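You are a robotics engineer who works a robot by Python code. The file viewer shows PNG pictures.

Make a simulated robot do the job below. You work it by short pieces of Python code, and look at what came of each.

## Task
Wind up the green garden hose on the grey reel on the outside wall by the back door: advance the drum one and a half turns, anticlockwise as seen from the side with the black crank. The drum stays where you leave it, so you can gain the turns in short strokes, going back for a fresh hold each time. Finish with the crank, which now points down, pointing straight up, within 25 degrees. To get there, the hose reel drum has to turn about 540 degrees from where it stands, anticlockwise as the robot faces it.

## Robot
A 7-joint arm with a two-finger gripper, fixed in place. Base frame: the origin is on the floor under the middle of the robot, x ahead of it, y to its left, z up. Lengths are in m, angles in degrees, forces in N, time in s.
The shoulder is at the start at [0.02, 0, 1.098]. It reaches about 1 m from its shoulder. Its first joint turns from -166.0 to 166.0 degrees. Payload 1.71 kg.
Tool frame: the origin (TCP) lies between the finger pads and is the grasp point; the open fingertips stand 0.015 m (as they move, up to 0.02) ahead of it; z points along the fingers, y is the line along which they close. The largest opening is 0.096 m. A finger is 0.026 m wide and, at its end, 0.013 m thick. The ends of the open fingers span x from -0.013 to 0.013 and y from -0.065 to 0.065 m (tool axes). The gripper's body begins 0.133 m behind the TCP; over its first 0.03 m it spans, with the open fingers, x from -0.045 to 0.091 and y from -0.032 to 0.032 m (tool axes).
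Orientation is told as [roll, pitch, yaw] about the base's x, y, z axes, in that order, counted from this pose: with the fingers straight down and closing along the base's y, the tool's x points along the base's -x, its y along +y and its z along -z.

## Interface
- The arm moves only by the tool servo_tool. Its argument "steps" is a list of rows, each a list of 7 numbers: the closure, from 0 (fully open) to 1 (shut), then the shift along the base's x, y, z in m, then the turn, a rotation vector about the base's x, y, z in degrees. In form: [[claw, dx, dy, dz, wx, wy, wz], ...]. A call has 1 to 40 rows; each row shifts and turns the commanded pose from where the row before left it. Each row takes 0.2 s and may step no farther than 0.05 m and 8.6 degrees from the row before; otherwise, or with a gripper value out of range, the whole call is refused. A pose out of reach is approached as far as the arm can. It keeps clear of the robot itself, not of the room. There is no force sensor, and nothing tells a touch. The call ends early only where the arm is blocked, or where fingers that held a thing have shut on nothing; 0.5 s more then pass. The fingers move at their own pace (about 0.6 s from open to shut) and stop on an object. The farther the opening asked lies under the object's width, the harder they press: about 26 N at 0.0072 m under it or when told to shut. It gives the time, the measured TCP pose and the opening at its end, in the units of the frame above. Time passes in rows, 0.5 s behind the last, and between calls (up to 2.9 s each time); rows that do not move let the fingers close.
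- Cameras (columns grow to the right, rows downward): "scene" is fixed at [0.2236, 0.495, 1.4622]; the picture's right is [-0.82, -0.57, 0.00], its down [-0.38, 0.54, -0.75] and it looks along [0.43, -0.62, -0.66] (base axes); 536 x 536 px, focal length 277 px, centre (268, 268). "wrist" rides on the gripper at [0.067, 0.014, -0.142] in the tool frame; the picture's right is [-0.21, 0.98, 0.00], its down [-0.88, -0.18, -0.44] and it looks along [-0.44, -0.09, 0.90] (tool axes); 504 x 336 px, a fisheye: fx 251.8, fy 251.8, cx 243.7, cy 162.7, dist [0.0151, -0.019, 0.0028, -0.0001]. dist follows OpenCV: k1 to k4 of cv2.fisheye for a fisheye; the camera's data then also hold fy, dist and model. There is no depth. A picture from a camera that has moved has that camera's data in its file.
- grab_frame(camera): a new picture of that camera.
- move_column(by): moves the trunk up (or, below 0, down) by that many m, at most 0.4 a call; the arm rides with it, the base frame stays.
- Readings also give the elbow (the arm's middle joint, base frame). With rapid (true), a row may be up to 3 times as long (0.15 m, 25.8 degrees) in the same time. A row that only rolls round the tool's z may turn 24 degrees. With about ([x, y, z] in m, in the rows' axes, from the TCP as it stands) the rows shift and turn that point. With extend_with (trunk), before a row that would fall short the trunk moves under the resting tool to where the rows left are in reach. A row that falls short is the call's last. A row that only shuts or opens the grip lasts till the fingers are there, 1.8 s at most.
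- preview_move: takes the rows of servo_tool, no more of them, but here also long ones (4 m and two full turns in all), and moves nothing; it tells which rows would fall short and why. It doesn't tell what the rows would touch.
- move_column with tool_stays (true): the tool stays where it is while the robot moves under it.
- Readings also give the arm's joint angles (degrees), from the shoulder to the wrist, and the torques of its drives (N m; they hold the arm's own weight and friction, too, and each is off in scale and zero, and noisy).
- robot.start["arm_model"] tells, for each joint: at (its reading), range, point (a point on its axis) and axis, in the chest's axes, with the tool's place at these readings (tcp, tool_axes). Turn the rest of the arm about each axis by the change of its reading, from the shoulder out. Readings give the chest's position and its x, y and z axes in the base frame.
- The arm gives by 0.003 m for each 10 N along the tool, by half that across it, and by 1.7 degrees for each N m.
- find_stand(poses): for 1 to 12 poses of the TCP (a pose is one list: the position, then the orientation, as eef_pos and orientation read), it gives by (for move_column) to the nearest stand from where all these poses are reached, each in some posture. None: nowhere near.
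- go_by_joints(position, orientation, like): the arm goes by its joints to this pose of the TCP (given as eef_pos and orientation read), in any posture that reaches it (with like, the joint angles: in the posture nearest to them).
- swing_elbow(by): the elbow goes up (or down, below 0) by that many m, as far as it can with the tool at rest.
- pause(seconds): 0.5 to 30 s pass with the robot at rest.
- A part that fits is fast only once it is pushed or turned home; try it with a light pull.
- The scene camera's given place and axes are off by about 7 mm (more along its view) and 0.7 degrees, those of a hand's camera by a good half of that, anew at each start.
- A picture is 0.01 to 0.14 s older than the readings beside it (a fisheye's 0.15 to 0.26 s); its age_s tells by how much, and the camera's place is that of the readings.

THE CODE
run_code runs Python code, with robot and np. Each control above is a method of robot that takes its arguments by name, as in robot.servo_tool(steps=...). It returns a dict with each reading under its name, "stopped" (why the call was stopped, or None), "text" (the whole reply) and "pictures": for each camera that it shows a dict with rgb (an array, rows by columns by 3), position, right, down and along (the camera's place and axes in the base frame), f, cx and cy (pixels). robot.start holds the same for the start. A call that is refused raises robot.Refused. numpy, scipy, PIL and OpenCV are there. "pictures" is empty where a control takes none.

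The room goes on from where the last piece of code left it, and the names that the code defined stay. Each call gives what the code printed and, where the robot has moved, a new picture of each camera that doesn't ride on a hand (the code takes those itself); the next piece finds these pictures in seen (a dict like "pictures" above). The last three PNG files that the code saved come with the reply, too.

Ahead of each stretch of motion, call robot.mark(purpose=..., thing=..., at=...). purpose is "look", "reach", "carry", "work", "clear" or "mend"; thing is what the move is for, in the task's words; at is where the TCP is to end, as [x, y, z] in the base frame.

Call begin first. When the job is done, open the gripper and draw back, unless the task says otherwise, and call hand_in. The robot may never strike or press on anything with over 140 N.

Request:
begin()

```text
The code runs in /workdir/runs/start0.
time_s: 0.0
eef_pos: [0.5204, 0.0237, 1.0357]
orientation: [0.1, 0.1, -0.1]
width: 0.096
joint angles: [-17.8, 21.7, -19.4, 103.6, 8.7, 55.3, -5.3]
joint torques: [-1.4, -17.21, -0.66, -7.74, 0.01, -0.06, -0.18]
elbow: [0.1976, 0.043, 1.4594]
trunk travel left (down, up): [-0.177, 0.208]
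chest position: [0.0181, 0.0008, 1.0976]
chest axes: [[0.9999, -0.0001, -0.0166], [0.0001, 1.0, 0.0], [0.0166, 0.0, 0.9999]]
at 0 s; pictures: scene
```

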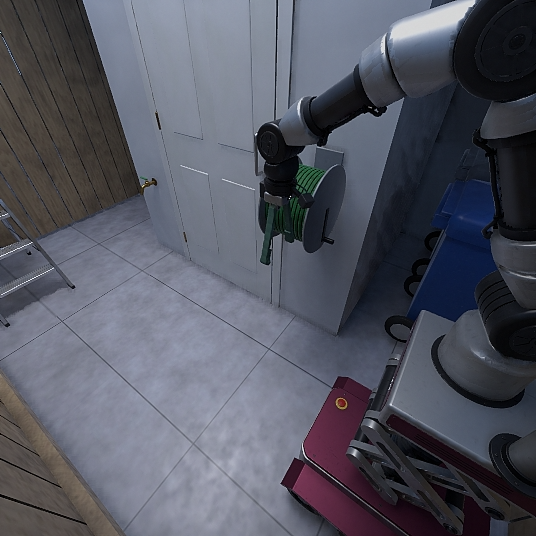

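```python
from PIL import Image
import cv2, json
print({k:v for k,v in robot.start.items() if k not in('pictures','text')})
s=robot.grab_frame(camera='scene'); w=robot.grab_frame(camera='wrist')
S0=s['pictures']['scene']; W0=w['pictures']['wrist']
for p in (S0,W0): print({k:v for k,v in p.items() if k!='rgb'})
Image.fromarray(S0['rgb']).crop((240,130,370,280)).resize((1040,1200),Image.BICUBIC).save('s0.png')
Image.fromarray(W0['rgb']).resize((1512,1008),Image.BICUBIC).save('w0.png')
Image.fromarray(S0['rgb']).resize((1072,1072),Image.BICUBIC).save('s0full.png')
```

```text
{'stopped': None, 'time_s': 0.0, 'eef_pos': [0.5204, 0.0237, 1.0357], 'orientation': [0.1, 0.1, -0.1], 'width': 0.096, 'joint angles': [-17.8, 21.7, -19.4, 103.6, 8.7, 55.3, -5.3], 'joint torques': [-1.4, -17.21, -0.66, -7.74, 0.01, -0.06, -0.18], 'elbow': [0.1976, 0.043, 1.4594], 'trunk travel left (down, up)': [-0.177, 0.208], 'chest position': [0.0181, 0.0008, 1.0976], 'chest axes': [[0.9999, -0.0001, -0.0166], [0.0001, 1.0, 0.0], [0.0166, 0.0, 0.9999]], 'arm_model': {'at': [-17.77, 21.71, -19.39, 103.6, 8.74, 55.26, -5.28], 'range': [[-164.0, 164.0], [-84.0, 118.0], [-147.0, 147.0], [2.0, 147.0], [-164.0, 164.0], [-115.0, 115.0], [-172.0, 172.0]], 'point': [[0.0045, 0.0, -0.1689], [0.0017, 0.0, 0.0005], [0.0424, 0.0136, 0.1134], [0.1736, 0.0435, 0.3639], [0.285, 0.0393, 0.3372], [0.4768, 0.0224, 0.2124], [0.479, 0.0225, 0.1424]], 'axis': [[0.0166, 0.0, -0.9999], [-0.3051, 0.9523, -0.0051], [0.3368, 0.1129, 0.9348], [0.008, 0.9924, -0.1227], [0.8359, -0.074, -0.5438], [0.0913, 0.9958, 0.0049], [0.0316, 0.002, -0.9995]], 'slides': [False, False, False, False, False, False, False], 'tcp': [0.485, 0.0229, -0.0445], 'tool_axes': [[-0.9995, -0.0007, -0.0316], [-0.0007, 1.0, 0.002], [0.0316, 0.002, -0.9995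]]}}
{'position': array([0.2236, 0.495 , 1.4622]), 'right': array([-0.8187, -0.5743,  0.    ]), 'down': array([-0.3786,  0.5397, -0.7519]), 'along': array([ 0.4318, -0.6155, -0.6593]), 'f': 277.1, 'cx': 268.0, 'cy': 268.0, 'age_s': 0.129}
{'position': array([0.4534, 0.0362, 1.1792]), 'right': array([2.064e-01, 9.785e-01, 7.000e-04]), 'down': array([ 0.8779, -0.1854,  0.4414]), 'along': array([ 0.4321, -0.0906, -0.8973]), 'f': 251.8, 'cx': 243.7, 'cy': 162.7, 'fy': 251.8, 'dist': array([ 0.0151, -0.019 ,  0.0028, -0.0001]), 'model': 'fisheye', 'age_s': 0.233}
at 0 s; pictures: s0.png, w0.png, s0full.png
```

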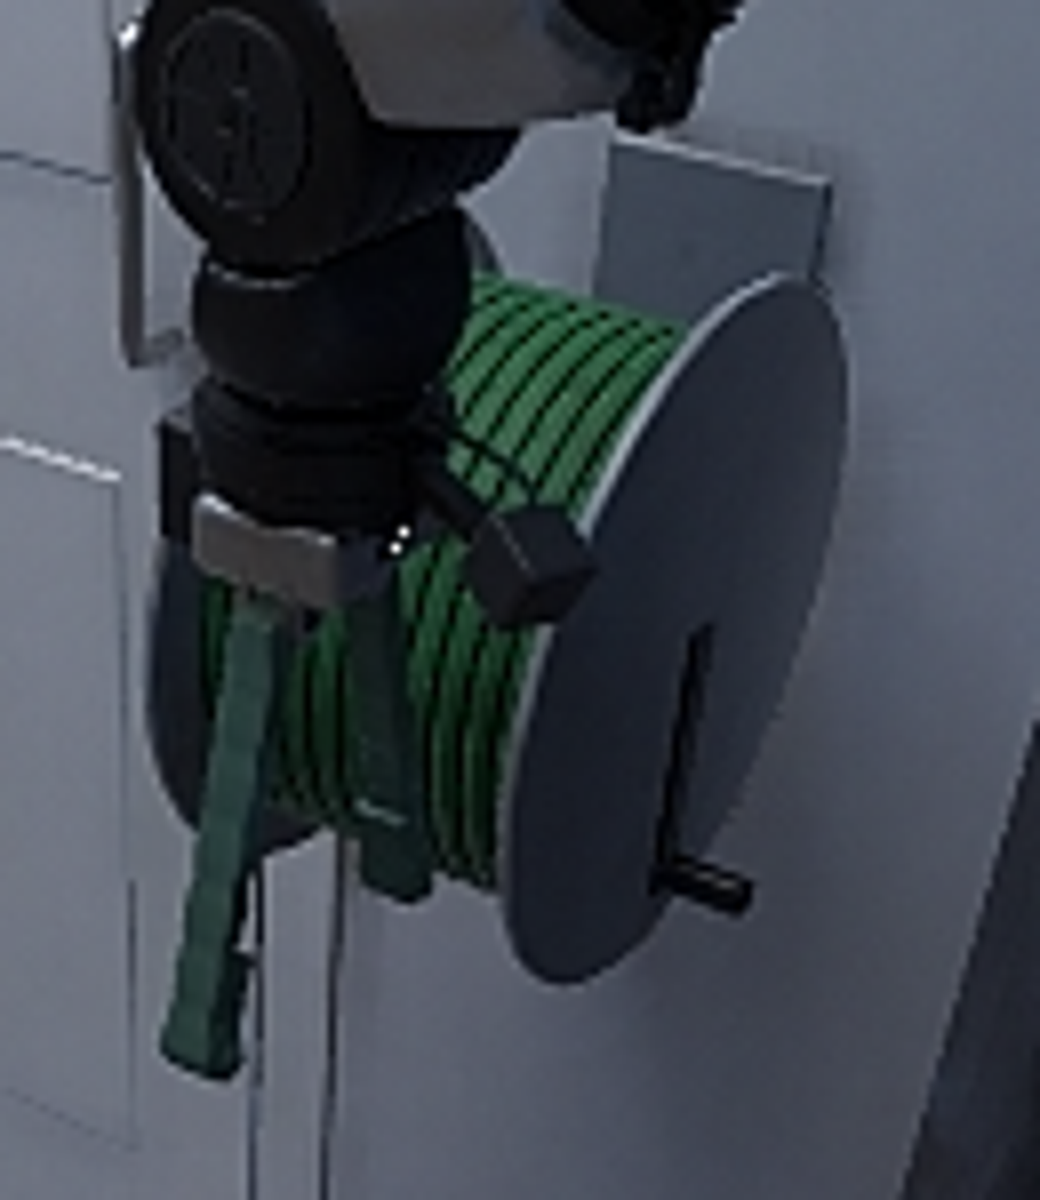

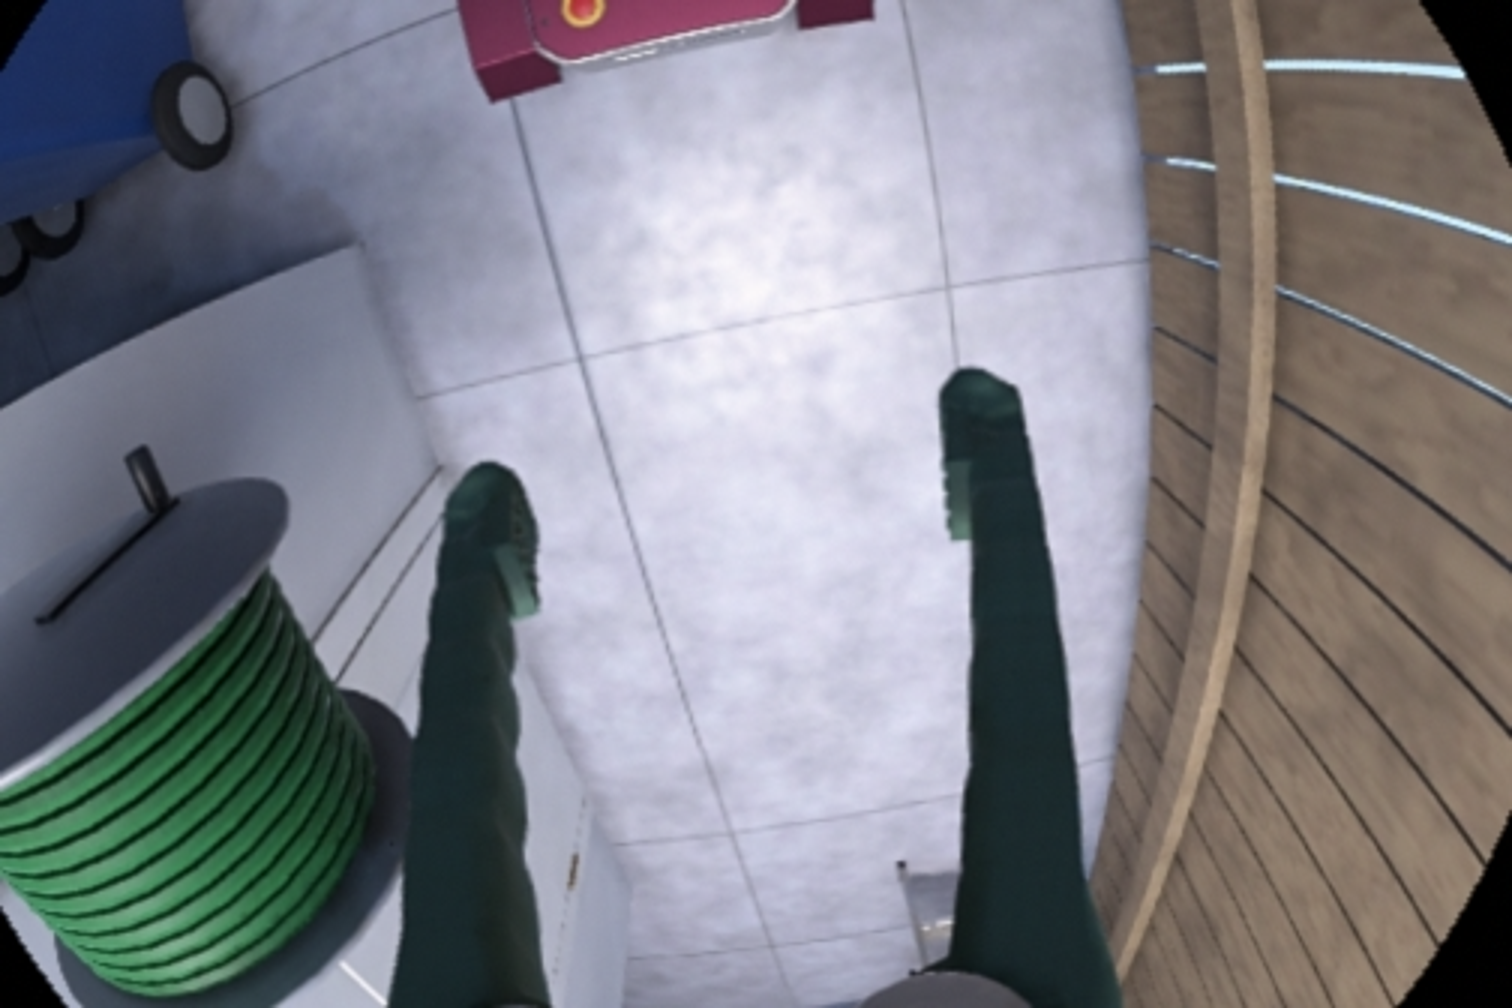

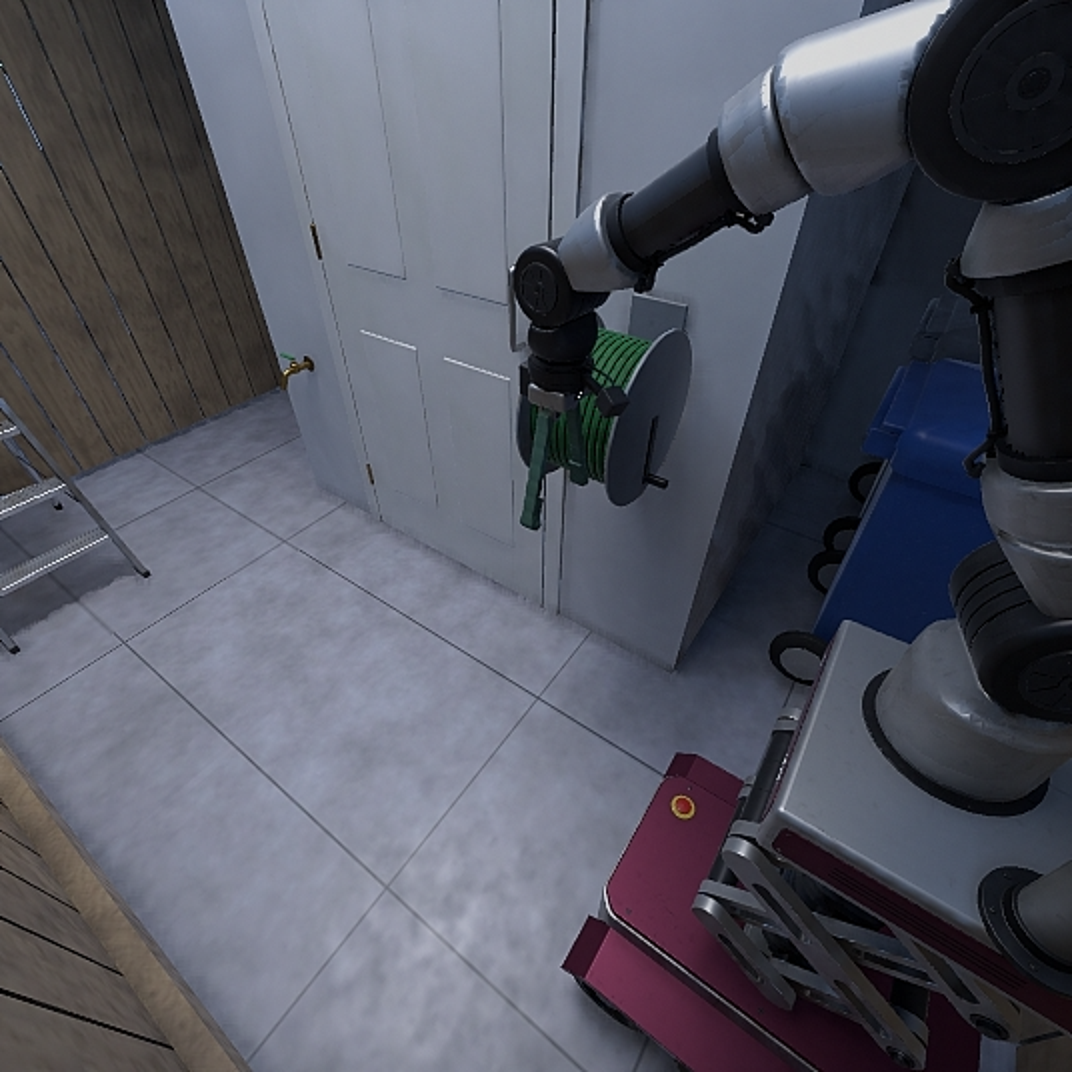

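```python
def ray(p,u,v):
    if p.get('model')=='fisheye':
        K=np.array([[p['f'],0,p['cx']],[0,p['fy'],p['cy']],[0,0,1.]])
        xd=(u-p['cx'])/p['f']; yd=(v-p['cy'])/p['fy']; rd=np.hypot(xd,yd); th=rd; k=p['dist']
        for i in range(30):
            th=rd/(1+k[0]*th**2+k[1]*th**4+k[2]*th**6+k[3]*th**8)
        d=np.array([np.sin(th)*xd/rd,np.sin(th)*yd/rd,np.cos(th)])
    else:
        d=np.array([(u-p['cx'])/p['f'],(v-p['cy'])/p['f'],1.])
    r=d[0]*p['right']+d[1]*p['down']+d[2]*p['along']
    return np.array(p['position']),r/np.linalg.norm(r)
def proj(p,X):
    X=np.atleast_2d(X)-p['position']
    x=X@p['right'];y=X@p['down'];z=X@p['along']
    if p.get('model')=='fisheye':
        r=np.hypot(x,y); th=np.arctan2(r,z);k=p['dist']
        td=th*(1+k[0]*th**2+k[1]*th**4+k[2]*th**6+k[3]*th**8)
        return np.c_[p['cx']+p['f']*td*x/r,p['cy']+p['fy']*td*y/r]
    return np.c_[p['cx']+p['f']*x/z,p['cy']+p['f']*y/z]
def tri(rs):
    A=np.zeros((3,3));b=np.zeros(3)
    for o,d in rs:
        M=np.eye(3)-np.outer(d,d);A+=M;b+=M@o
    X=np.linalg.solve(A,b)
    return X,[float(np.linalg.norm(np.cross(X-o,d))) for o,d in rs]
def crop(p,box,sc,name,gamma=1.0,pts=None,grid=10):
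    im=(255*(p['rgb']/255.)**gamma).astype(np.uint8)
    x0,y0,x1,y1=box
    c=cv2.resize(im[y0:y1,x0:x1],None,fx=sc,fy=sc,interpolation=cv2.INTER_CUBIC)
    c=np.ascontiguousarray(c)
    if grid:
        for x in range((x0//grid+1)*grid,x1,grid):
            X=int((x-x0+.5)*sc);cv2.line(c,(X,0),(X,8),(255,255,0),1);cv2.putText(c,str(x),(X-12,22),0,0.4,(255,255,0),1)
        for y in range((y0//grid+1)*grid,y1,grid):
            Y=int((y-y0+.5)*sc);cv2.line(c,(0,Y),(8,Y),(255,255,0),1);cv2.putText(c,str(y),(10,Y+4),0,0.4,(255,255,0),1)
    if pts is not None:
        for u,v in pts:
            cv2.circle(c,(int(round((u-x0+.5)*sc-.5)),int(round((v-y0+.5)*sc-.5))),2,(255,0,0),-1)
    Image.fromarray(c).save(name)
def avg(cam,n=6):
    ps=[robot.grab_frame(camera=cam)['pictures'][cam] for i in range(n)]
    p=dict(ps[-1]);p['rgb']=np.mean([q['rgb'].astype(float) for q in ps],0)
    return p
crop(S0,(295,155,355,260),12,'a.png',0.6)
crop(W0,(0,135,110,275),9,'b.png',0.6)
for n,a,b in [('knob tip',(240+742/8-.5,130+895/8-.5),(137/3-.5,455/3-.5)),('crank top',(240+702/8-.5,130+627/8-.5),(43/3-.5,620/3-.5)),('knob base',(240+672/8-.5,130+873/8-.5),(160/3-.5,505/3-.5))]:
    print(n,tri([ray(S0,*a),ray(W0,*b)]))
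def floor(p,u,v,z=0):
    o,d=ray(p,u,v);return o+d*(z-o[2])/d[2]
for uv in [(676,668),(560,612),(380,520),(538,697),(387,887),(288,540),(124,641),(665,775)]:
    print(uv,floor(S0,uv[0]/2-.25,uv[1]/2-.25))
for uv in [(360,245),(580,357),(948,286),(731,833)]:
    print(uv,floor(W0,uv[0]/3-.33,uv[1]/3-.33))
```

```text
knob tip (array([ 0.51662371, -0.34832912,  0.8440849 ]), [0.00030896152657926496, 0.0003089615265793068])
crank top (array([ 0.55275657, -0.33580252,  0.97657137]), [0.0032933065262991754, 0.0032933065262991217])
knob base (array([ 0.55239291, -0.34837376,  0.84283633]), [0.001149480107532274, 0.0011494801075323648])
(676, 668) [ 0.46078841 -0.60813873  0.        ]
(560, 612) [ 8.86824241e-01 -5.92105552e-01  2.22044605e-16]
(380, 520) [ 1.77154625 -0.58261086  0.        ]
(538, 697) [ 0.75699269 -0.27315465  0.        ]
(387, 887) [0.75600635 0.34135212 0.        ]
(288, 540) [ 1.97747142 -0.28576399  0.        ]
(124, 641) [1.99373447 0.33752611 0.        ]
(665, 775) [ 0.34118678 -0.27323291  0.        ]
(360, 245) [ 4.49706670e-01 -5.95829368e-01  2.22044605e-16]
(580, 357) [ 0.73415641 -0.27662398  0.        ]
(948, 286) [0.7369822  0.33183552 0.        ]
(731, 833) [ 1.94157022 -0.27968598  0.        ]
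at 0 s; pictures: a.png, b.png
```

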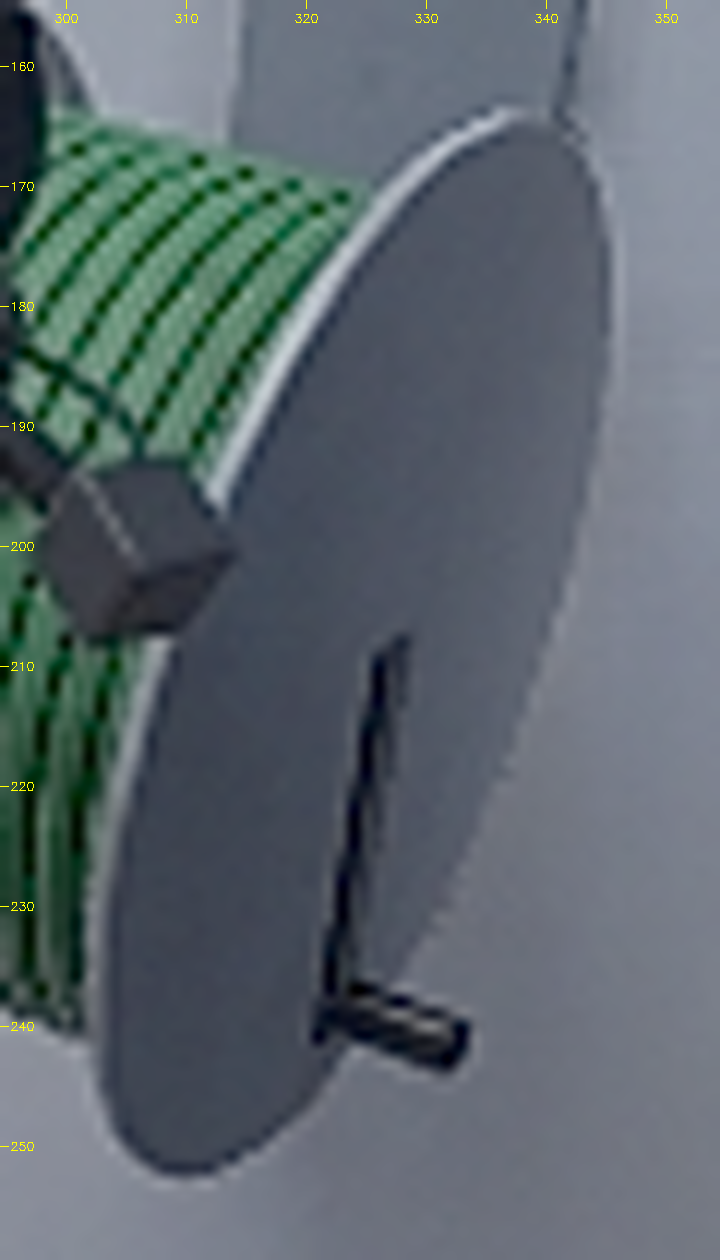

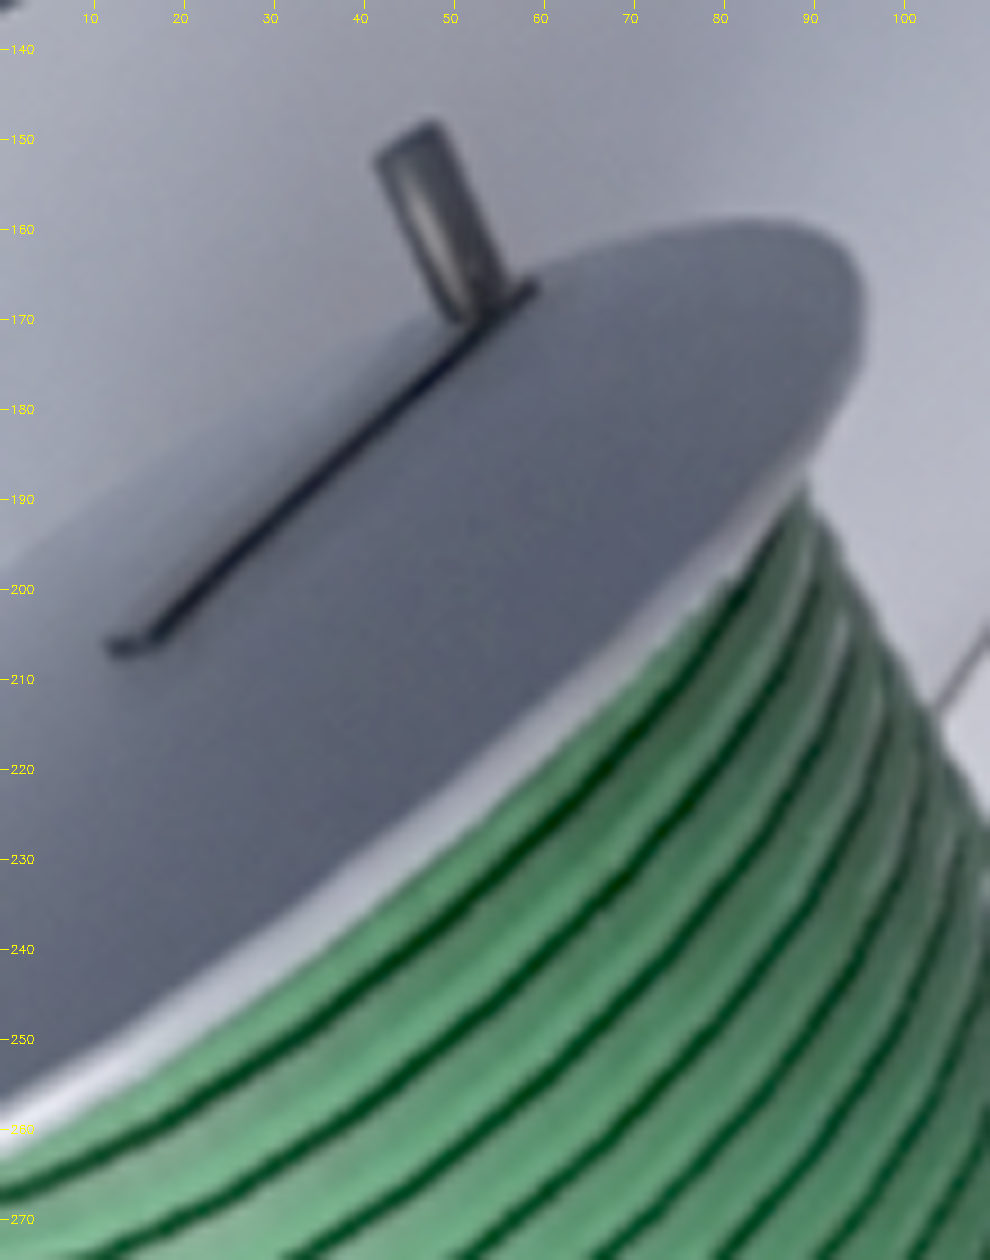

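```python
from scipy.optimize import least_squares
from scipy.spatial.transform import Rotation as Rot
sp=np.array([(530,122),(580,150),(608,230),(611,330),(598,470),(565,610),(510,770),(450,895),(310,1095),(250,1152),(185,1178),(125,1145),(103,1060),(103,950),(120,820),(150,700),(250,460),(310,335),(390,220),(460,152)])/12.+[295-.5,155-.5]
wp=np.array([(0,572),(100,492),(250,398),(400,325),(600,245),(740,218),(830,238),(866,310),(845,395),(770,495),(600,670),(400,840),(200,985),(20,1095)])/9.+[0-.5,135-.5]
def hit(p,uv,c,n):
    o,d=ray(p,*uv);return o+d*((c-o)@n)/(d@n)
def circ(c,R,yaw,N=1440):
    t=np.linspace(0,2*np.pi,N);e=np.array([-np.sin(yaw),np.cos(yaw),0])
    return c+R*(np.outer(np.cos(t),e)+np.outer(np.sin(t),[0,0,1]))
def res(q,free):
    C=circ(q[:3],q[3],q[4] if free else 0,6000);r=[]
    for p,P in((S0,sp),(W0,wp)):
        U=proj(p,C)
        r+=[cv2.pointPolygonTest(U.astype(np.float32),(float(a),float(b)),True) for a,b in P]
    return np.array(r)
for fr in(0,1):
    f=least_squares(res,[.56,-.345,.965,.17,0.001],args=(fr,),diff_step=1e-3);print(f.x,np.std(f.fun))
print('bin wheel',tri([ray(S0,399,328),ray(W0,200/3,112/3)]))
def Rof(o): return Rot.from_euler('xyz',o,degrees=True).as_matrix()@np.diag([-1,1,-1.])
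def oof(R): return Rot.from_matrix(R@np.diag([-1,1,-1.])).as_euler('xyz',degrees=True)
am=robot.start['arm_model']
CH=np.array(robot.start['chest axes']).T; CP=np.array(robot.start['chest position'])
def fk(q,cp=CP,full=False):
    R=np.eye(3);t=np.zeros(3);pts=[]
    for i in range(7):
        a=np.array(am['axis'][i]);a=a/np.linalg.norm(a);p=np.array(am['point'][i])
        pts.append(cp+CH@(R@p+t))
        Ri=Rot.from_rotvec(a*np.radians(q[i]-am['at'][i])).as_matrix()
        t=R@(p-Ri@p)+t;R=R@Ri
    P=cp+CH@(R@np.array(am['tcp'])+t);Rt=CH@R@np.array(am['tool_axes']).T
    return (P,Rt,np.array(pts)) if full else (P,Rt)
print(fk(am['at']))
def Rtool(roll): # fingers along +x; roll 0: tool x up; positive = anticlockwise as robot sees
    return Rot.from_rotvec([-np.radians(roll),0,0]).as_matrix()@np.array([[0,0,1],[0,-1,0],[1,0,0.]]).T
P0=np.array(robot.start['eef_pos']);R0=Rof(robot.start['orientation'])
for roll in (0,20,90,180,270,340):
    rv=Rot.from_matrix(Rtool(roll)@R0.T).as_rotvec(degrees=True)
    r=robot.preview_move(steps=[[0,*(np.array([.44,-.347,.845])-P0),*rv],[0,.09,0,0,0,0,0]])
    print(roll,rv.round(),r['text'])
```

```text
[ 0.5619094  -0.35506797  0.9548873   0.15953023  0.001     ] 0.8415280811711676
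[ 0.56195913 -0.35554551  0.95443721  0.1592769  -0.00294089] 0.839328948667162
bin wheel (array([ 0.16444379, -0.6977762 ,  0.19330035]), [0.003389283597705494, 0.0033892835977053742])
(array([0.50231509, 0.0236515 , 1.04505345]), array([[-9.99924680e-01, -5.66730000e-04,  1.50053400e-02],
       [-6.00050000e-04,  1.00000007e+00,  1.99684000e-03],
       [-1.50051400e-02,  2.01142000e-03, -9.99924610e-01]]))
0 [ 127.   -0. -127.] every row is in reach
20 [ 116.  -21. -116.] every row is in reach
90 [ 69. -69. -69.] every row is in reach
180 [ -0. -90.  -0.] every row is in reach
270 [-69. -69.  69.] would fall short: row 1 (row 1: joint 4 at its end (1 is at the shoulder); short by 0.203 m and 58.0 degrees; another posture of the arm reaches the last pose; with extend_with the robot looks for a place from which the rows are in reach)
340 [-116.  -21.  117.] would fall short: row 1, 2 (row 1: joint 4 at its end (1 is at the shoulder); short by 0.183 m and 71.0 degrees; another posture of the arm reaches the last pose; with extend_with the robot looks for a place from which the rows are in reach)
at 0 s; pictures: scene
```

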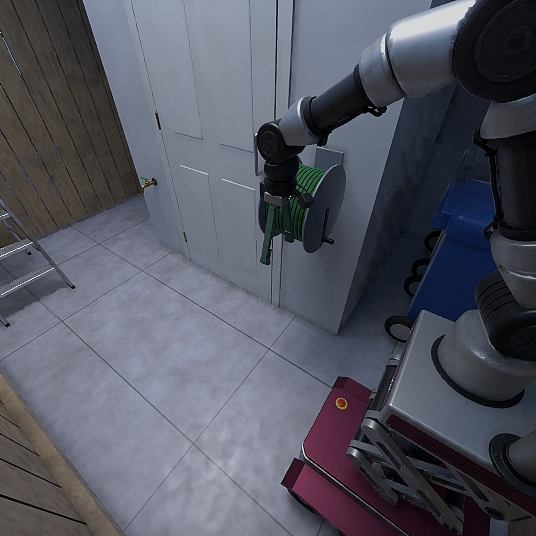

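```python
print(proj(S0,[P0+[0,.056,-.015],P0+[0,-.056,-.015]]), proj(S0,W0['position']))
lo,hi=np.array(am['range']).T
def ik(q,P,R,cp=CP,it=30):
    q=np.array(q,float)
    for k in range(it):
        p,r=fk(q,cp);e=np.r_[P-p,0.3*Rot.from_matrix(R@r.T).as_rotvec()]
        if np.linalg.norm(e)<1e-4:break
        J=np.zeros((6,7))
        for i in range(7):
            qq=q.copy();qq[i]+=.01;p2,r2=fk(qq,cp);J[:,i]=np.r_[p2-p,0.3*Rot.from_matrix(r2@r.T).as_rotvec()]/.01
        q+=J.T@np.linalg.solve(J@J.T+1e-8*np.eye(6),e)
    return q
hub=np.array([.53,-.352,.958]);rc=.115
def knob(a,x=None):
    a=np.radians(a);return np.array([hub[0] if x is None else x,hub[1]-rc*np.sin(a),hub[2]-rc*np.cos(a)])
np.set_printoptions(precision=4,suppress=True,linewidth=160)
for roll0 in (0.1,45,90):
    print('roll0',roll0)
    q=np.array(am['at']);Pp=knob(0,.45);rv=Rot.from_matrix(Rtool(roll0)@R0.T).as_rotvec()
    for s in np.linspace(0,1,21):
        q=ik(q,P0+(Pp-P0)*s,Rot.from_rotvec(rv*s).as_matrix()@R0)
        if round(s*20)%5==0:print(' s',s,q.round())
    for a in range(0,361,15):
        q=ik(q,knob(a),Rtool(roll0+a))
        if a%45==0: print(a,q.round(),fk(q,full=True)[2][3])
    rows=[[0,*(Pp-P0),*np.degrees(rv)],[0,.08,0,0,0,0,0]]+[[0,*(knob(a+15)-knob(a)),-15,0,0] for a in range(0,360,15)]
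    print(robot.preview_move(steps=rows)['text'])
```

```text
[[266.15910179 266.13501154]
 [290.29274576 243.78854237]] [[304.74742745 208.5865128 ]]
roll0 0.1
 s 0.0 [-17.  25. -19. 100.  10.  57.  -6.]
 s 0.25 [ 13.  30. -14. 108.  46.  59. -24.]
 s 0.5 [ 38.  45. -11. 111.  72.  73. -31.]
 s 0.75 [ 55.  61.  -6. 112.  92.  87. -23.]
 s 1.0 [ 66.  72.   2. 114. 115.  91.  -7.]
0 [ 60.  73.   7. 107. 122.  85.  -4.] [ 0.2208 -0.3407  1.1785]
45 [ 57.  70.  -3.  97. 122.  86. -33.] [ 0.2306 -0.3297  1.1974]
90 [ 52.  62. -13.  97. 123.  88. -66.] [ 0.2404 -0.3009  1.2524]
135 [  44.   52.  -22.  107.  126.   91. -106.] [ 0.2539 -0.2431  1.32  ]
180 [  31.   45.  -30.  121.  131.   94. -153.] [ 0.2733 -0.1725  1.3612]
225 [  17.   49.  -36.  132.  141.  104. -202.] [ 0.3227 -0.1178  1.3384]
270 [   8.   66.  -39.  132.  156.  117. -243.] [ 0.3921 -0.0793  1.2341]
315 [   5.   85.  -45.  122.  172.  122. -274.] [ 0.4188 -0.0648  1.104 ]
360 [   8.  100.  -58.  107.  185.  119. -301.] [ 0.4042 -0.0847  1.0063]
every row is in reach
roll0 45
 s 0.0 [-17.  25. -19. 100.  10.  57.  -6.]
 s 0.25 [ 12.  25. -12. 116.  47.  45. -33.]
 s 0.5 [ 39.  37.  -6. 122.  82.  57. -60.]
 s 0.75 [ 57.  56.  -2. 120.  99.  76. -63.]
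 s 1.0 [ 69.  73.   6. 114. 113.  88. -54.]
0 [ 63.  73.  10. 107. 120.  82. -50.] [ 0.2062 -0.3495  1.1761]
45 [ 60.  70.   0.  97. 120.  84. -79.] [ 0.2162 -0.3383  1.1978]
90 [  56.   62.   -8.   97.  121.   85. -113.] [ 0.2252 -0.31    1.2553]
135 [  48.   51.  -16.  107.  124.   88. -153.] [ 0.2368 -0.2538  1.3252]
180 [  36.   43.  -24.  121.  129.   91. -201.] [ 0.2543 -0.1866  1.369 ]
225 [  23.   46.  -29.  132.  139.  100. -251.] [ 0.3028 -0.1389  1.3509]
270 [  14.   63.  -33.  132.  151.  114. -295.] [ 0.3769 -0.107   1.2541]
315 [  10.   81.  -41.  122.  165.  121. -326.] [ 0.4123 -0.0912  1.1292]
360 [  11.   96.  -53.  107.  178.  119. -353.] [ 0.405  -0.1047  1.0348]
would fall short: row 24, 25, 26 (row 24: joint 6, 7 at its end (1 is at the shoulder); short by 0.005 m and 2.0 degrees; another posture of the arm reaches the last pose; with extend_with the robot looks for a place from which the rows are in reach)
roll0 90
 s 0.0 [-17.  25. -19. 100.  10.  57.  -6.]
 s 0.25 [ 11.  21.  -9. 121.  46.  33. -40.]
 s 0.5 [ 43.  32.   3. 130.  96.  42. -92.]
 s 0.75 [  59.   52.    3.  127.  108.   68. -105.]
 s 1.0 [  71.   73.    8.  114.  112.   85. -100.]
0 [ 65.  74.  13. 107. 119.  80. -97.] [ 0.1934 -0.3566  1.1732]
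45 [  62.   70.    4.   97.  118.   81. -126.] [ 0.2036 -0.3455  1.1972]
90 [  58.   61.   -4.   97.  119.   83. -159.] [ 0.212  -0.3176  1.2567]
135 [  51.   50.  -12.  107.  122.   85. -200.] [ 0.2224 -0.2627  1.3284]
180 [  40.   42.  -18.  121.  128.   88. -248.] [ 0.2389 -0.198   1.3737]
225 [  28.   45.  -23.  132.  137.   97. -300.] [ 0.2868 -0.1554  1.3585]
270 [  18.   60.  -28.  132.  148.  111. -344.] [ 0.3632 -0.1294  1.2673]
315 [  13.   79.  -37.  122.  160.  119. -377.] [ 0.4045 -0.1136  1.1476]
360 [  14.   92.  -49.  107.  172.  119. -404.] [ 0.4028 -0.1224  1.057 ]
would fall short: row 21, 22, 23, 24, 25, 26 (row 21: joint 6, 7 at its end (1 is at the shoulder); short by 0.005 m and 2.0 degrees; another posture of the arm reaches the last pose; with extend_with the robot looks for a place from which the rows are in reach)
at 0 s; pictures: scene
```

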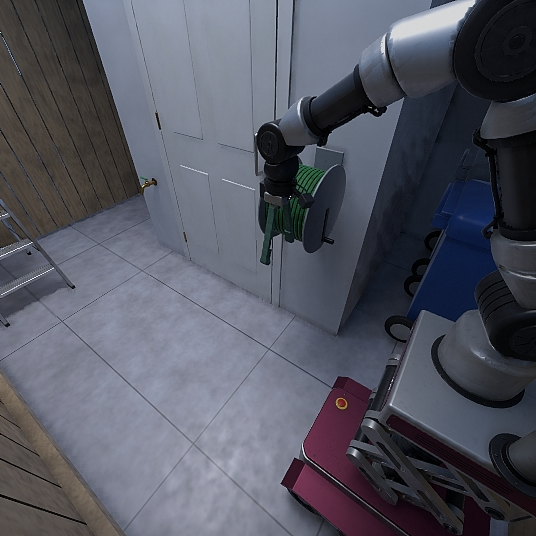

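```python
fk0=fk
Rc=Rot.from_rotvec([0,0.0168,0]).as_matrix();tc=P0-Rc@fk0(am['at'])[0];print(tc)
def fk(q,cp=CP,full=False):
    P,R,pts=fk0(q,cp,True)
    return (Rc@P+tc,Rc@R,pts@Rc.T+tc) if full else (Rc@P+tc,Rc@R)
roll0=15
Pp=np.array([.445,-.350,.844])
q0=np.array(am['at']);q1=ik([66,72,2,114,-65,-91,155],Pp,Rtool(roll0));print(q1)
for b2,b4 in((0,12),(-5,20),(-10,25),(-12,28)):
    print(b2,b4)
    for s in np.linspace(0,1,11):
        q=q0+(q1-q0)*s+np.sin(np.pi*s)*np.array([0,b2,0,b4,0,0,0]);P,R,pts=fk(q,full=True);print('  ',q.round(),P.round(3),R[:,2].round(2),pts[5].round(2))
```

```text
[ 0.0006  0.     -0.0008]
[ 67.7903  71.7944   1.5275 116.6808 -67.5035 -92.8895 156.6211]
0 12
   [-18.  22. -19. 104.   9.  55.  -5.] [0.52  0.024 1.036] [-0.  0. -1.] [0.52 0.02 1.29]
   [ -9.  27. -17. 109.   1.  40.  11.] [ 0.534 -0.067  0.971] [ 0.06 -0.13 -0.99] [ 0.52 -0.03  1.23]
   [ -1.  32. -15. 113.  -7.  26.  27.] [ 0.531 -0.146  0.915] [ 0.12 -0.22 -0.97] [ 0.5  -0.09  1.16]
   [  8.  37. -13. 117. -14.  11.  43.] [ 0.52  -0.206  0.865] [ 0.19 -0.26 -0.95] [ 0.47 -0.14  1.11]
   [ 16.  42. -11. 120. -22.  -4.  59.] [ 0.509 -0.248  0.822] [ 0.29 -0.24 -0.93] [ 0.43 -0.19  1.06]
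   [ 25.  47.  -9. 122. -29. -19.  76.] [ 0.501 -0.274  0.789] [ 0.41 -0.19 -0.89] [ 0.4  -0.23  1.02]
   [ 34.  52.  -7. 123. -37. -34.  92.] [ 0.498 -0.289  0.768] [ 0.56 -0.12 -0.82] [ 0.35 -0.26  0.98]
   [ 42.  57.  -5. 122. -45. -48. 108.] [ 0.497 -0.3    0.764] [ 0.71 -0.04 -0.7 ] [ 0.31 -0.29  0.94]
   [ 51.  62.  -3. 121. -52. -63. 124.] [ 0.493 -0.312  0.777] [ 0.85  0.01 -0.52] [ 0.27 -0.31  0.91]
   [ 59.  67.  -1. 119. -60. -78. 140.] [ 0.478 -0.329  0.805] [ 0.96  0.03 -0.28] [ 0.23 -0.34  0.88]
   [ 68.  72.   2. 117. -68. -93. 157.] [ 0.445 -0.35   0.844] [ 1.  0. -0.] [ 0.19 -0.35  0.84]
-5 20
   [-18.  22. -19. 104.   9.  55.  -5.] [0.52  0.024 1.036] [-0.  0. -1.] [0.52 0.02 1.29]
   [ -9.  25. -17. 111.   1.  40.  11.] [ 0.517 -0.066  0.972] [ 0.04 -0.12 -0.99] [ 0.5  -0.03  1.23]
   [ -1.  29. -15. 118.  -7.  26.  27.] [ 0.499 -0.139  0.918] [ 0.09 -0.2  -0.98] [ 0.48 -0.09  1.17]
   [  8.  33. -13. 124. -14.  11.  43.] [ 0.478 -0.192  0.872] [ 0.16 -0.23 -0.96] [ 0.44 -0.13  1.12]
   [ 16.  37. -11. 128. -22.  -4.  59.] [ 0.462 -0.227  0.834] [ 0.25 -0.22 -0.94] [ 0.4  -0.17  1.08]
   [ 25.  42.  -9. 130. -29. -19.  76.] [ 0.457 -0.247  0.805] [ 0.37 -0.16 -0.91] [ 0.36 -0.2   1.04]
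   [ 34.  47.  -7. 130. -37. -34.  92.] [ 0.462 -0.261  0.787] [ 0.53 -0.09 -0.85] [ 0.33 -0.24  1.  ]
   [ 42.  53.  -5. 129. -45. -48. 108.] [ 0.472 -0.275  0.782] [ 0.69 -0.02 -0.72] [ 0.29 -0.27  0.97]
   [ 51.  59.  -3. 126. -52. -63. 124.] [ 0.479 -0.294  0.792] [ 0.84  0.02 -0.53] [ 0.26 -0.3   0.93]
   [ 59.  65.  -1. 122. -60. -78. 140.] [ 0.473 -0.32   0.814] [ 0.96  0.03 -0.29] [ 0.23 -0.33  0.89]
   [ 68.  72.   2. 117. -68. -93. 157.] [ 0.445 -0.35   0.844] [ 1.  0. -0.] [ 0.19 -0.35  0.84]
-10 25
   [-18.  22. -19. 104.   9.  55.  -5.] [0.52  0.024 1.036] [-0.  0. -1.] [0.52 0.02 1.29]
   [ -9.  24. -17. 113.   1.  40.  11.] [ 0.507 -0.065  0.977] [ 0.04 -0.11 -0.99] [ 0.5  -0.04  1.23]
   [ -1.  26. -15. 121.  -7.  26.  27.] [ 0.481 -0.135  0.928] [ 0.09 -0.19 -0.98] [ 0.46 -0.09  1.18]
   [  8.  29. -13. 128. -14.  11.  43.] [ 0.456 -0.184  0.888] [ 0.16 -0.22 -0.96] [ 0.42 -0.13  1.14]
   [ 16.  32. -11. 133. -22.  -4.  59.] [ 0.439 -0.214  0.856] [ 0.25 -0.21 -0.95] [ 0.37 -0.16  1.1 ]
   [ 25.  37.  -9. 135. -29. -19.  76.] [ 0.437 -0.233  0.83 ] [ 0.38 -0.16 -0.91] [ 0.34 -0.19  1.06]
   [ 34.  42.  -7. 135. -37. -34.  92.] [ 0.446 -0.247  0.813] [ 0.53 -0.09 -0.84] [ 0.31 -0.22  1.03]
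   [ 42.  49.  -5. 133. -45. -48. 108.] [ 0.462 -0.264  0.807] [ 0.69 -0.03 -0.72] [ 0.28 -0.26  0.99]
   [ 51.  56.  -3. 129. -52. -63. 124.] [ 0.474 -0.287  0.81 ] [ 0.85  0.02 -0.53] [ 0.26 -0.29  0.95]
   [ 59.  64.  -1. 123. -60. -78. 140.] [ 0.471 -0.317  0.824] [ 0.96  0.03 -0.29] [ 0.22 -0.32  0.9 ]
   [ 68.  72.   2. 117. -68. -93. 157.] [ 0.445 -0.35   0.844] [ 1.  0. -0.] [ 0.19 -0.35  0.84]
-12 28
   [-18.  22. -19. 104.   9.  55.  -5.] [0.52  0.024 1.036] [-0.  0. -1.] [0.52 0.02 1.29]
   [ -9.  23. -17. 114.   1.  40.  11.] [ 0.501 -0.064  0.977] [ 0.04 -0.11 -0.99] [ 0.49 -0.04  1.23]
   [ -1.  25. -15. 123.  -7.  26.  27.] [ 0.469 -0.132  0.93 ] [ 0.08 -0.18 -0.98] [ 0.45 -0.08  1.18]
   [  8.  27. -13. 130. -14.  11.  43.] [ 0.439 -0.178  0.891] [ 0.14 -0.21 -0.97] [ 0.4  -0.12  1.14]
   [ 16.  30. -11. 135. -22.  -4.  59.] [ 0.421 -0.205  0.86 ] [ 0.24 -0.2  -0.95] [ 0.36 -0.15  1.1 ]
   [ 25.  35.  -9. 138. -29. -19.  76.] [ 0.42  -0.222  0.836] [ 0.36 -0.15 -0.92] [ 0.33 -0.18  1.07]
   [ 34.  40.  -7. 138. -37. -34.  92.] [ 0.432 -0.236  0.821] [ 0.52 -0.08 -0.85] [ 0.3  -0.21  1.04]
   [ 42.  47.  -5. 135. -45. -48. 108.] [ 0.452 -0.254  0.814] [ 0.69 -0.02 -0.73] [ 0.28 -0.25  1.  ]
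   [ 51.  55.  -3. 131. -52. -63. 124.] [ 0.468 -0.28   0.816] [ 0.84  0.02 -0.54] [ 0.25 -0.29  0.95]
   [ 59.  63.  -1. 124. -60. -78. 140.] [ 0.469 -0.314  0.828] [ 0.96  0.03 -0.29] [ 0.22 -0.32  0.9 ]
   [ 68.  72.   2. 117. -68. -93. 157.] [ 0.445 -0.35   0.844] [ 1.  0. -0.] [ 0.19 -0.35  0.84]
at 0 s; pictures: none, as the robot has not moved
```

```python
def mkrows(poses,P,R,claw):
    rows=[]
    for i,(p,r) in enumerate(poses):
        c=claw[i] if hasattr(claw,'__len__') else claw
        rows.append([float(c),*map(float,p-P),*map(float,Rot.from_matrix(r@R.T).as_rotvec(degrees=True))]);P,R=p,r
    return rows
def ease(N,ramp=3):
    w=np.minimum(1,np.minimum(np.arange(N)+.7,np.arange(N)[::-1]+.7)/ramp);return np.cumsum(w)/w.sum()
N=28;poses=[];S=ease(N)
for s in S:
    q=q0+(q1-q0)*s+np.sin(np.pi*s)*np.array([0,-10,0,25,0,0,0]);P,R=fk(q)
    P=P0+(Pp-P0)*np.array([1-(1-s)**3.5,1-(1-s)**1.7,1-(1-s)**2.6])
    poses.append((P,Rot.from_matrix(R).as_matrix()))
poses[-1]=(Pp,Rtool(roll0))
rows=mkrows(poses,P0,R0,0.4*S)
A=np.array(rows);print(np.linalg.norm(A[:,1:4],axis=1).max(),np.linalg.norm(A[:,4:],axis=1).max())
more=[[.4,.085,0,0,0,0,0]]+[[.4,*(knob(a+30)-knob(a)),-30,0,0] for a in range(0,300,30)]
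print(robot.preview_move(steps=rows+more)['text'])
```

```text
0.0301312268485631 9.890270653284999
every row is in reach
at 0 s; pictures: scene
```

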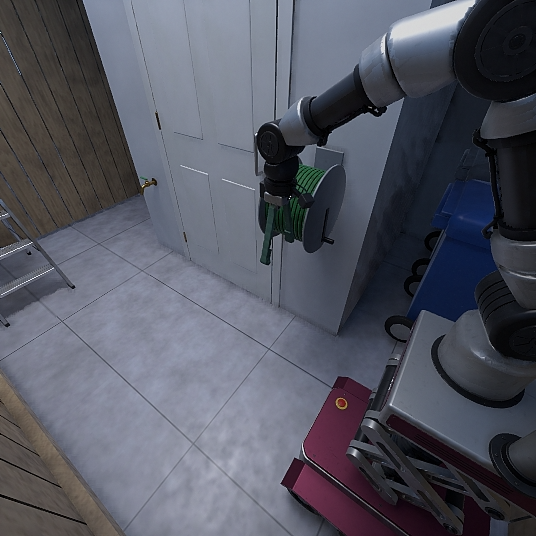

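```python
def pathpose(s):
    q=q0+(q1-q0)*s+np.sin(np.pi*s)*np.array([0,-10,0,25,0,0,0]);R=Rot.from_matrix(fk(q)[1]).as_matrix()
    return P0+(Pp-P0)*np.array([1-(1-s)**3.5,1-(1-s)**1.7,1-(1-s)**2.6]),R
ss=np.linspace(0,1,201);pp=[pathpose(s) for s in ss]
L=np.r_[0,np.cumsum([Rot.from_matrix(b[1]@a[1].T).magnitude() for a,b in zip(pp,pp[1:])])];print(np.degrees(L[-1]))
for N in range(24,40):
    S=np.interp(ease(N)*L[-1],L,ss);poses=[pathpose(s) for s in S];poses[-1]=(Pp,Rtool(roll0))
    rows=mkrows(poses,P0,R0,0.4*S);A=np.array(rows)
    if np.linalg.norm(A[:,4:],axis=1).max()<8.4 and np.linalg.norm(A[:,1:4],axis=1).max()<.048:break
pv=robot.preview_move(steps=(rows+more)[:40])['text'];print(N,pv)
if pv.startswith('every'):
    robot.mark(purpose='reach',thing='black crank of the hose reel',at=Pp.tolist())
    r=robot.servo_tool(steps=rows);print(r['text'])
    W1=robot.grab_frame(camera='wrist')['pictures']['wrist']
    crop(W1,(0,0,504,336),3,'w1.png',0.7,grid=20)
```

```text
199.472676544002
27 every row is in reach
time_s: 6.8
eef_pos: [0.4416, -0.3519, 0.8448]
orientation: [89.2, 74.6, -90.6]
width: 0.0581
joint angles: [126.5, 116.9, 67.7, 116.7, 32.0, 7.0, 8.5]
joint torques: [-1.21, -15.86, 10.5, 5.29, 0.05, 1.26, -0.12]
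elbow: [-0.1621, -0.3042, 0.9036]
joints allow a turn about the tool's z of: [200.0, -190.0]
trunk travel left (down, up): [-0.177, 0.208]
chest position: [0.0173, 0.0008, 1.0987]
chest axes: [[0.9999, 0.0001, -0.0163], [-0.0001, 1.0, 0.0], [0.0163, 0.0, 0.9999]]
at 7 s; pictures: scene, w1.png
```

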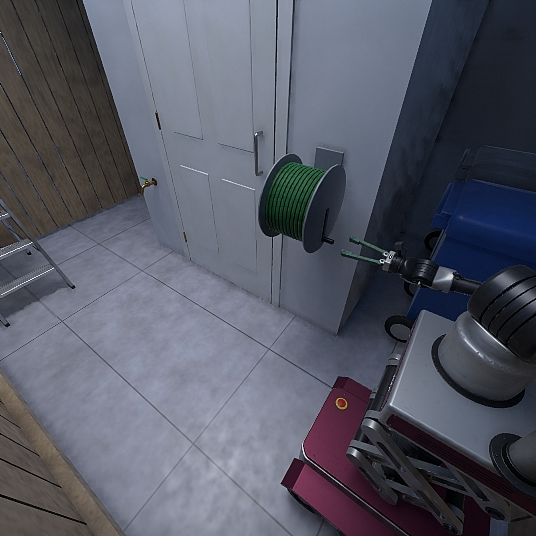

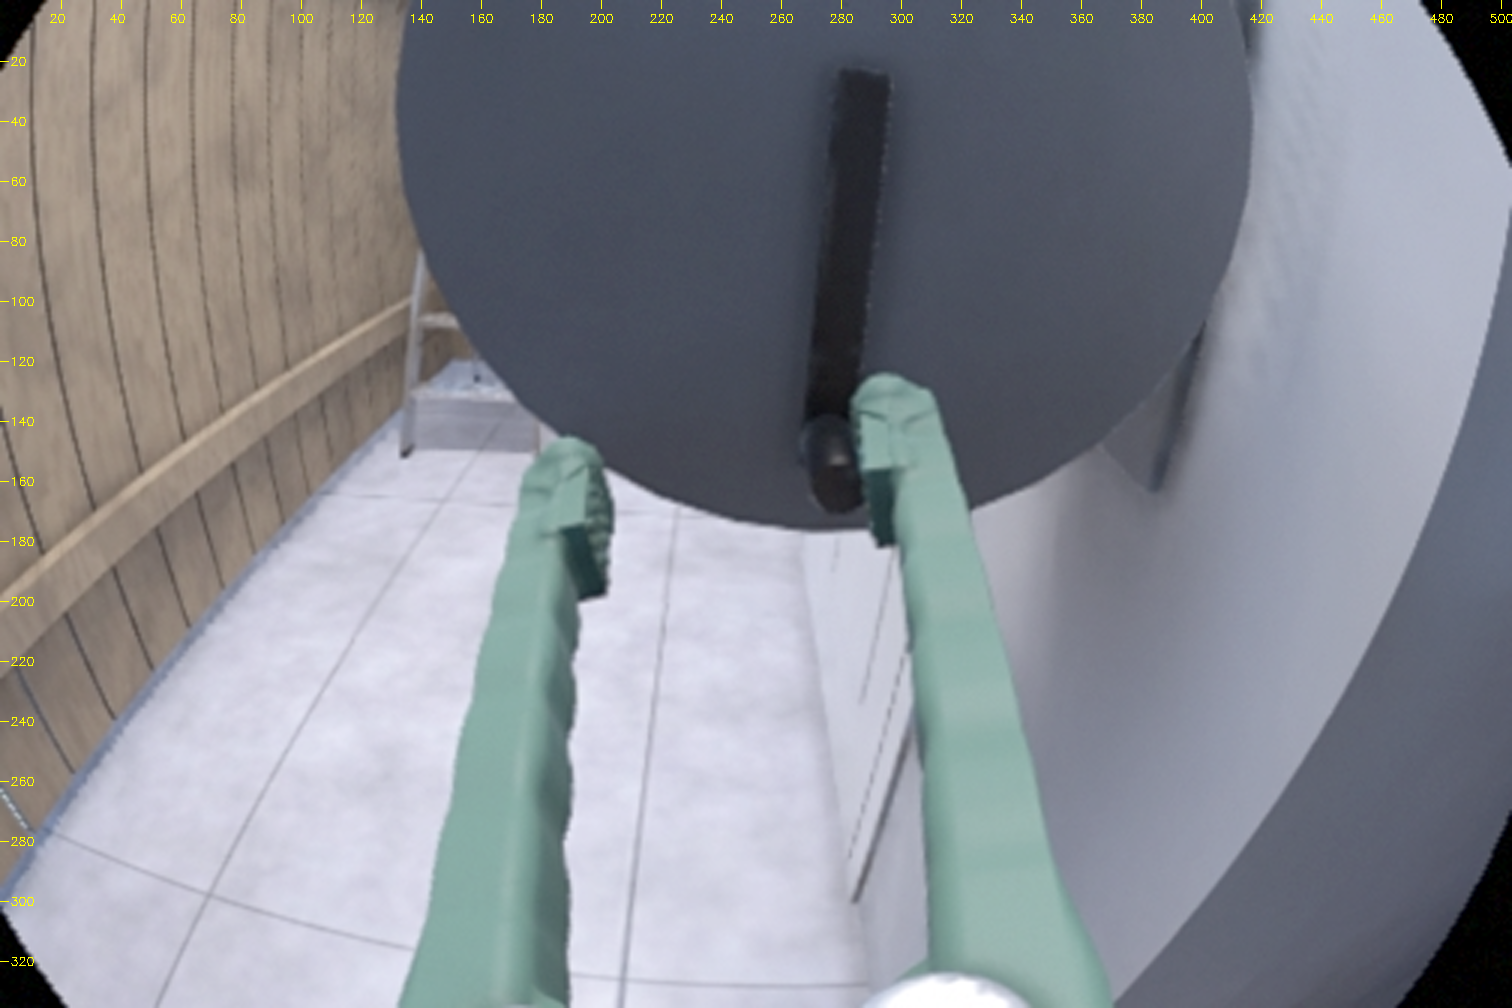

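```python
W1=avg('wrist',4);S1=avg('scene',4)
crop(W1,(250,120,310,185),16,'a.png',0.5,grid=5)
crop(W1,(260,5,320,60),16,'b.png',0.5,grid=5)
crop(S1,(250,130,536,360),5,'c.png',0.6,grid=10)
print({k:v for k,v in W1.items() if k!='rgb'})
print(fk(r['joint angles']))
for uv in[(432,225),(449,183),(413,316)]:
    o,d=ray(S1,*uv)
    print([ (o+d*(z-o[2])/d[2]).round(2) for z in (.2,.5,.7,.8,.9,1.0)])
```

```text
{'position': array([ 0.3003, -0.3471,  0.9153]), 'right': array([ 0.0044, -0.9982,  0.0605]), 'down': array([-0.4493, -0.056 , -0.8917]), 'along': array([ 0.8934, -0.0232, -0.4487]), 'f': 251.8, 'cx': 243.7, 'cy': 162.7, 'fy': 251.8, 'dist': array([ 0.0151, -0.019 ,  0.0028, -0.0001]), 'model': 'fisheye', 'age_s': 0.243}
(array([ 0.4424, -0.3503,  0.8431]), array([[ 0.0034,  0.004 ,  1.    ],
       [ 0.2653, -0.9642,  0.003 ],
       [ 0.9642,  0.2653, -0.0043]]))
[array([ 0.24, -1.92,  0.2 ]), array([ 0.23, -1.35,  0.5 ]), array([ 0.23, -0.96,  0.7 ]), array([ 0.23, -0.77,  0.8 ]), array([ 0.23, -0.58,  0.9 ]), array([ 0.23, -0.39,  1.  ])]
[array([ 0.26, -2.91,  0.2 ]), array([ 0.25, -2.1 ,  0.5 ]), array([ 0.25, -1.56,  0.7 ]), array([ 0.24, -1.29,  0.8 ]), array([ 0.24, -1.02,  0.9 ]), array([ 0.24, -0.75,  1.  ])]
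[array([ 0.12, -0.82,  0.2 ]), array([ 0.15, -0.51,  0.5 ]), array([ 0.16, -0.3 ,  0.7 ]), array([ 0.17, -0.19,  0.8 ]), array([ 0.18, -0.09,  0.9 ]), array([0.19, 0.01, 1.  ])]
at 7 s; pictures: a.png, b.png, c.png
```

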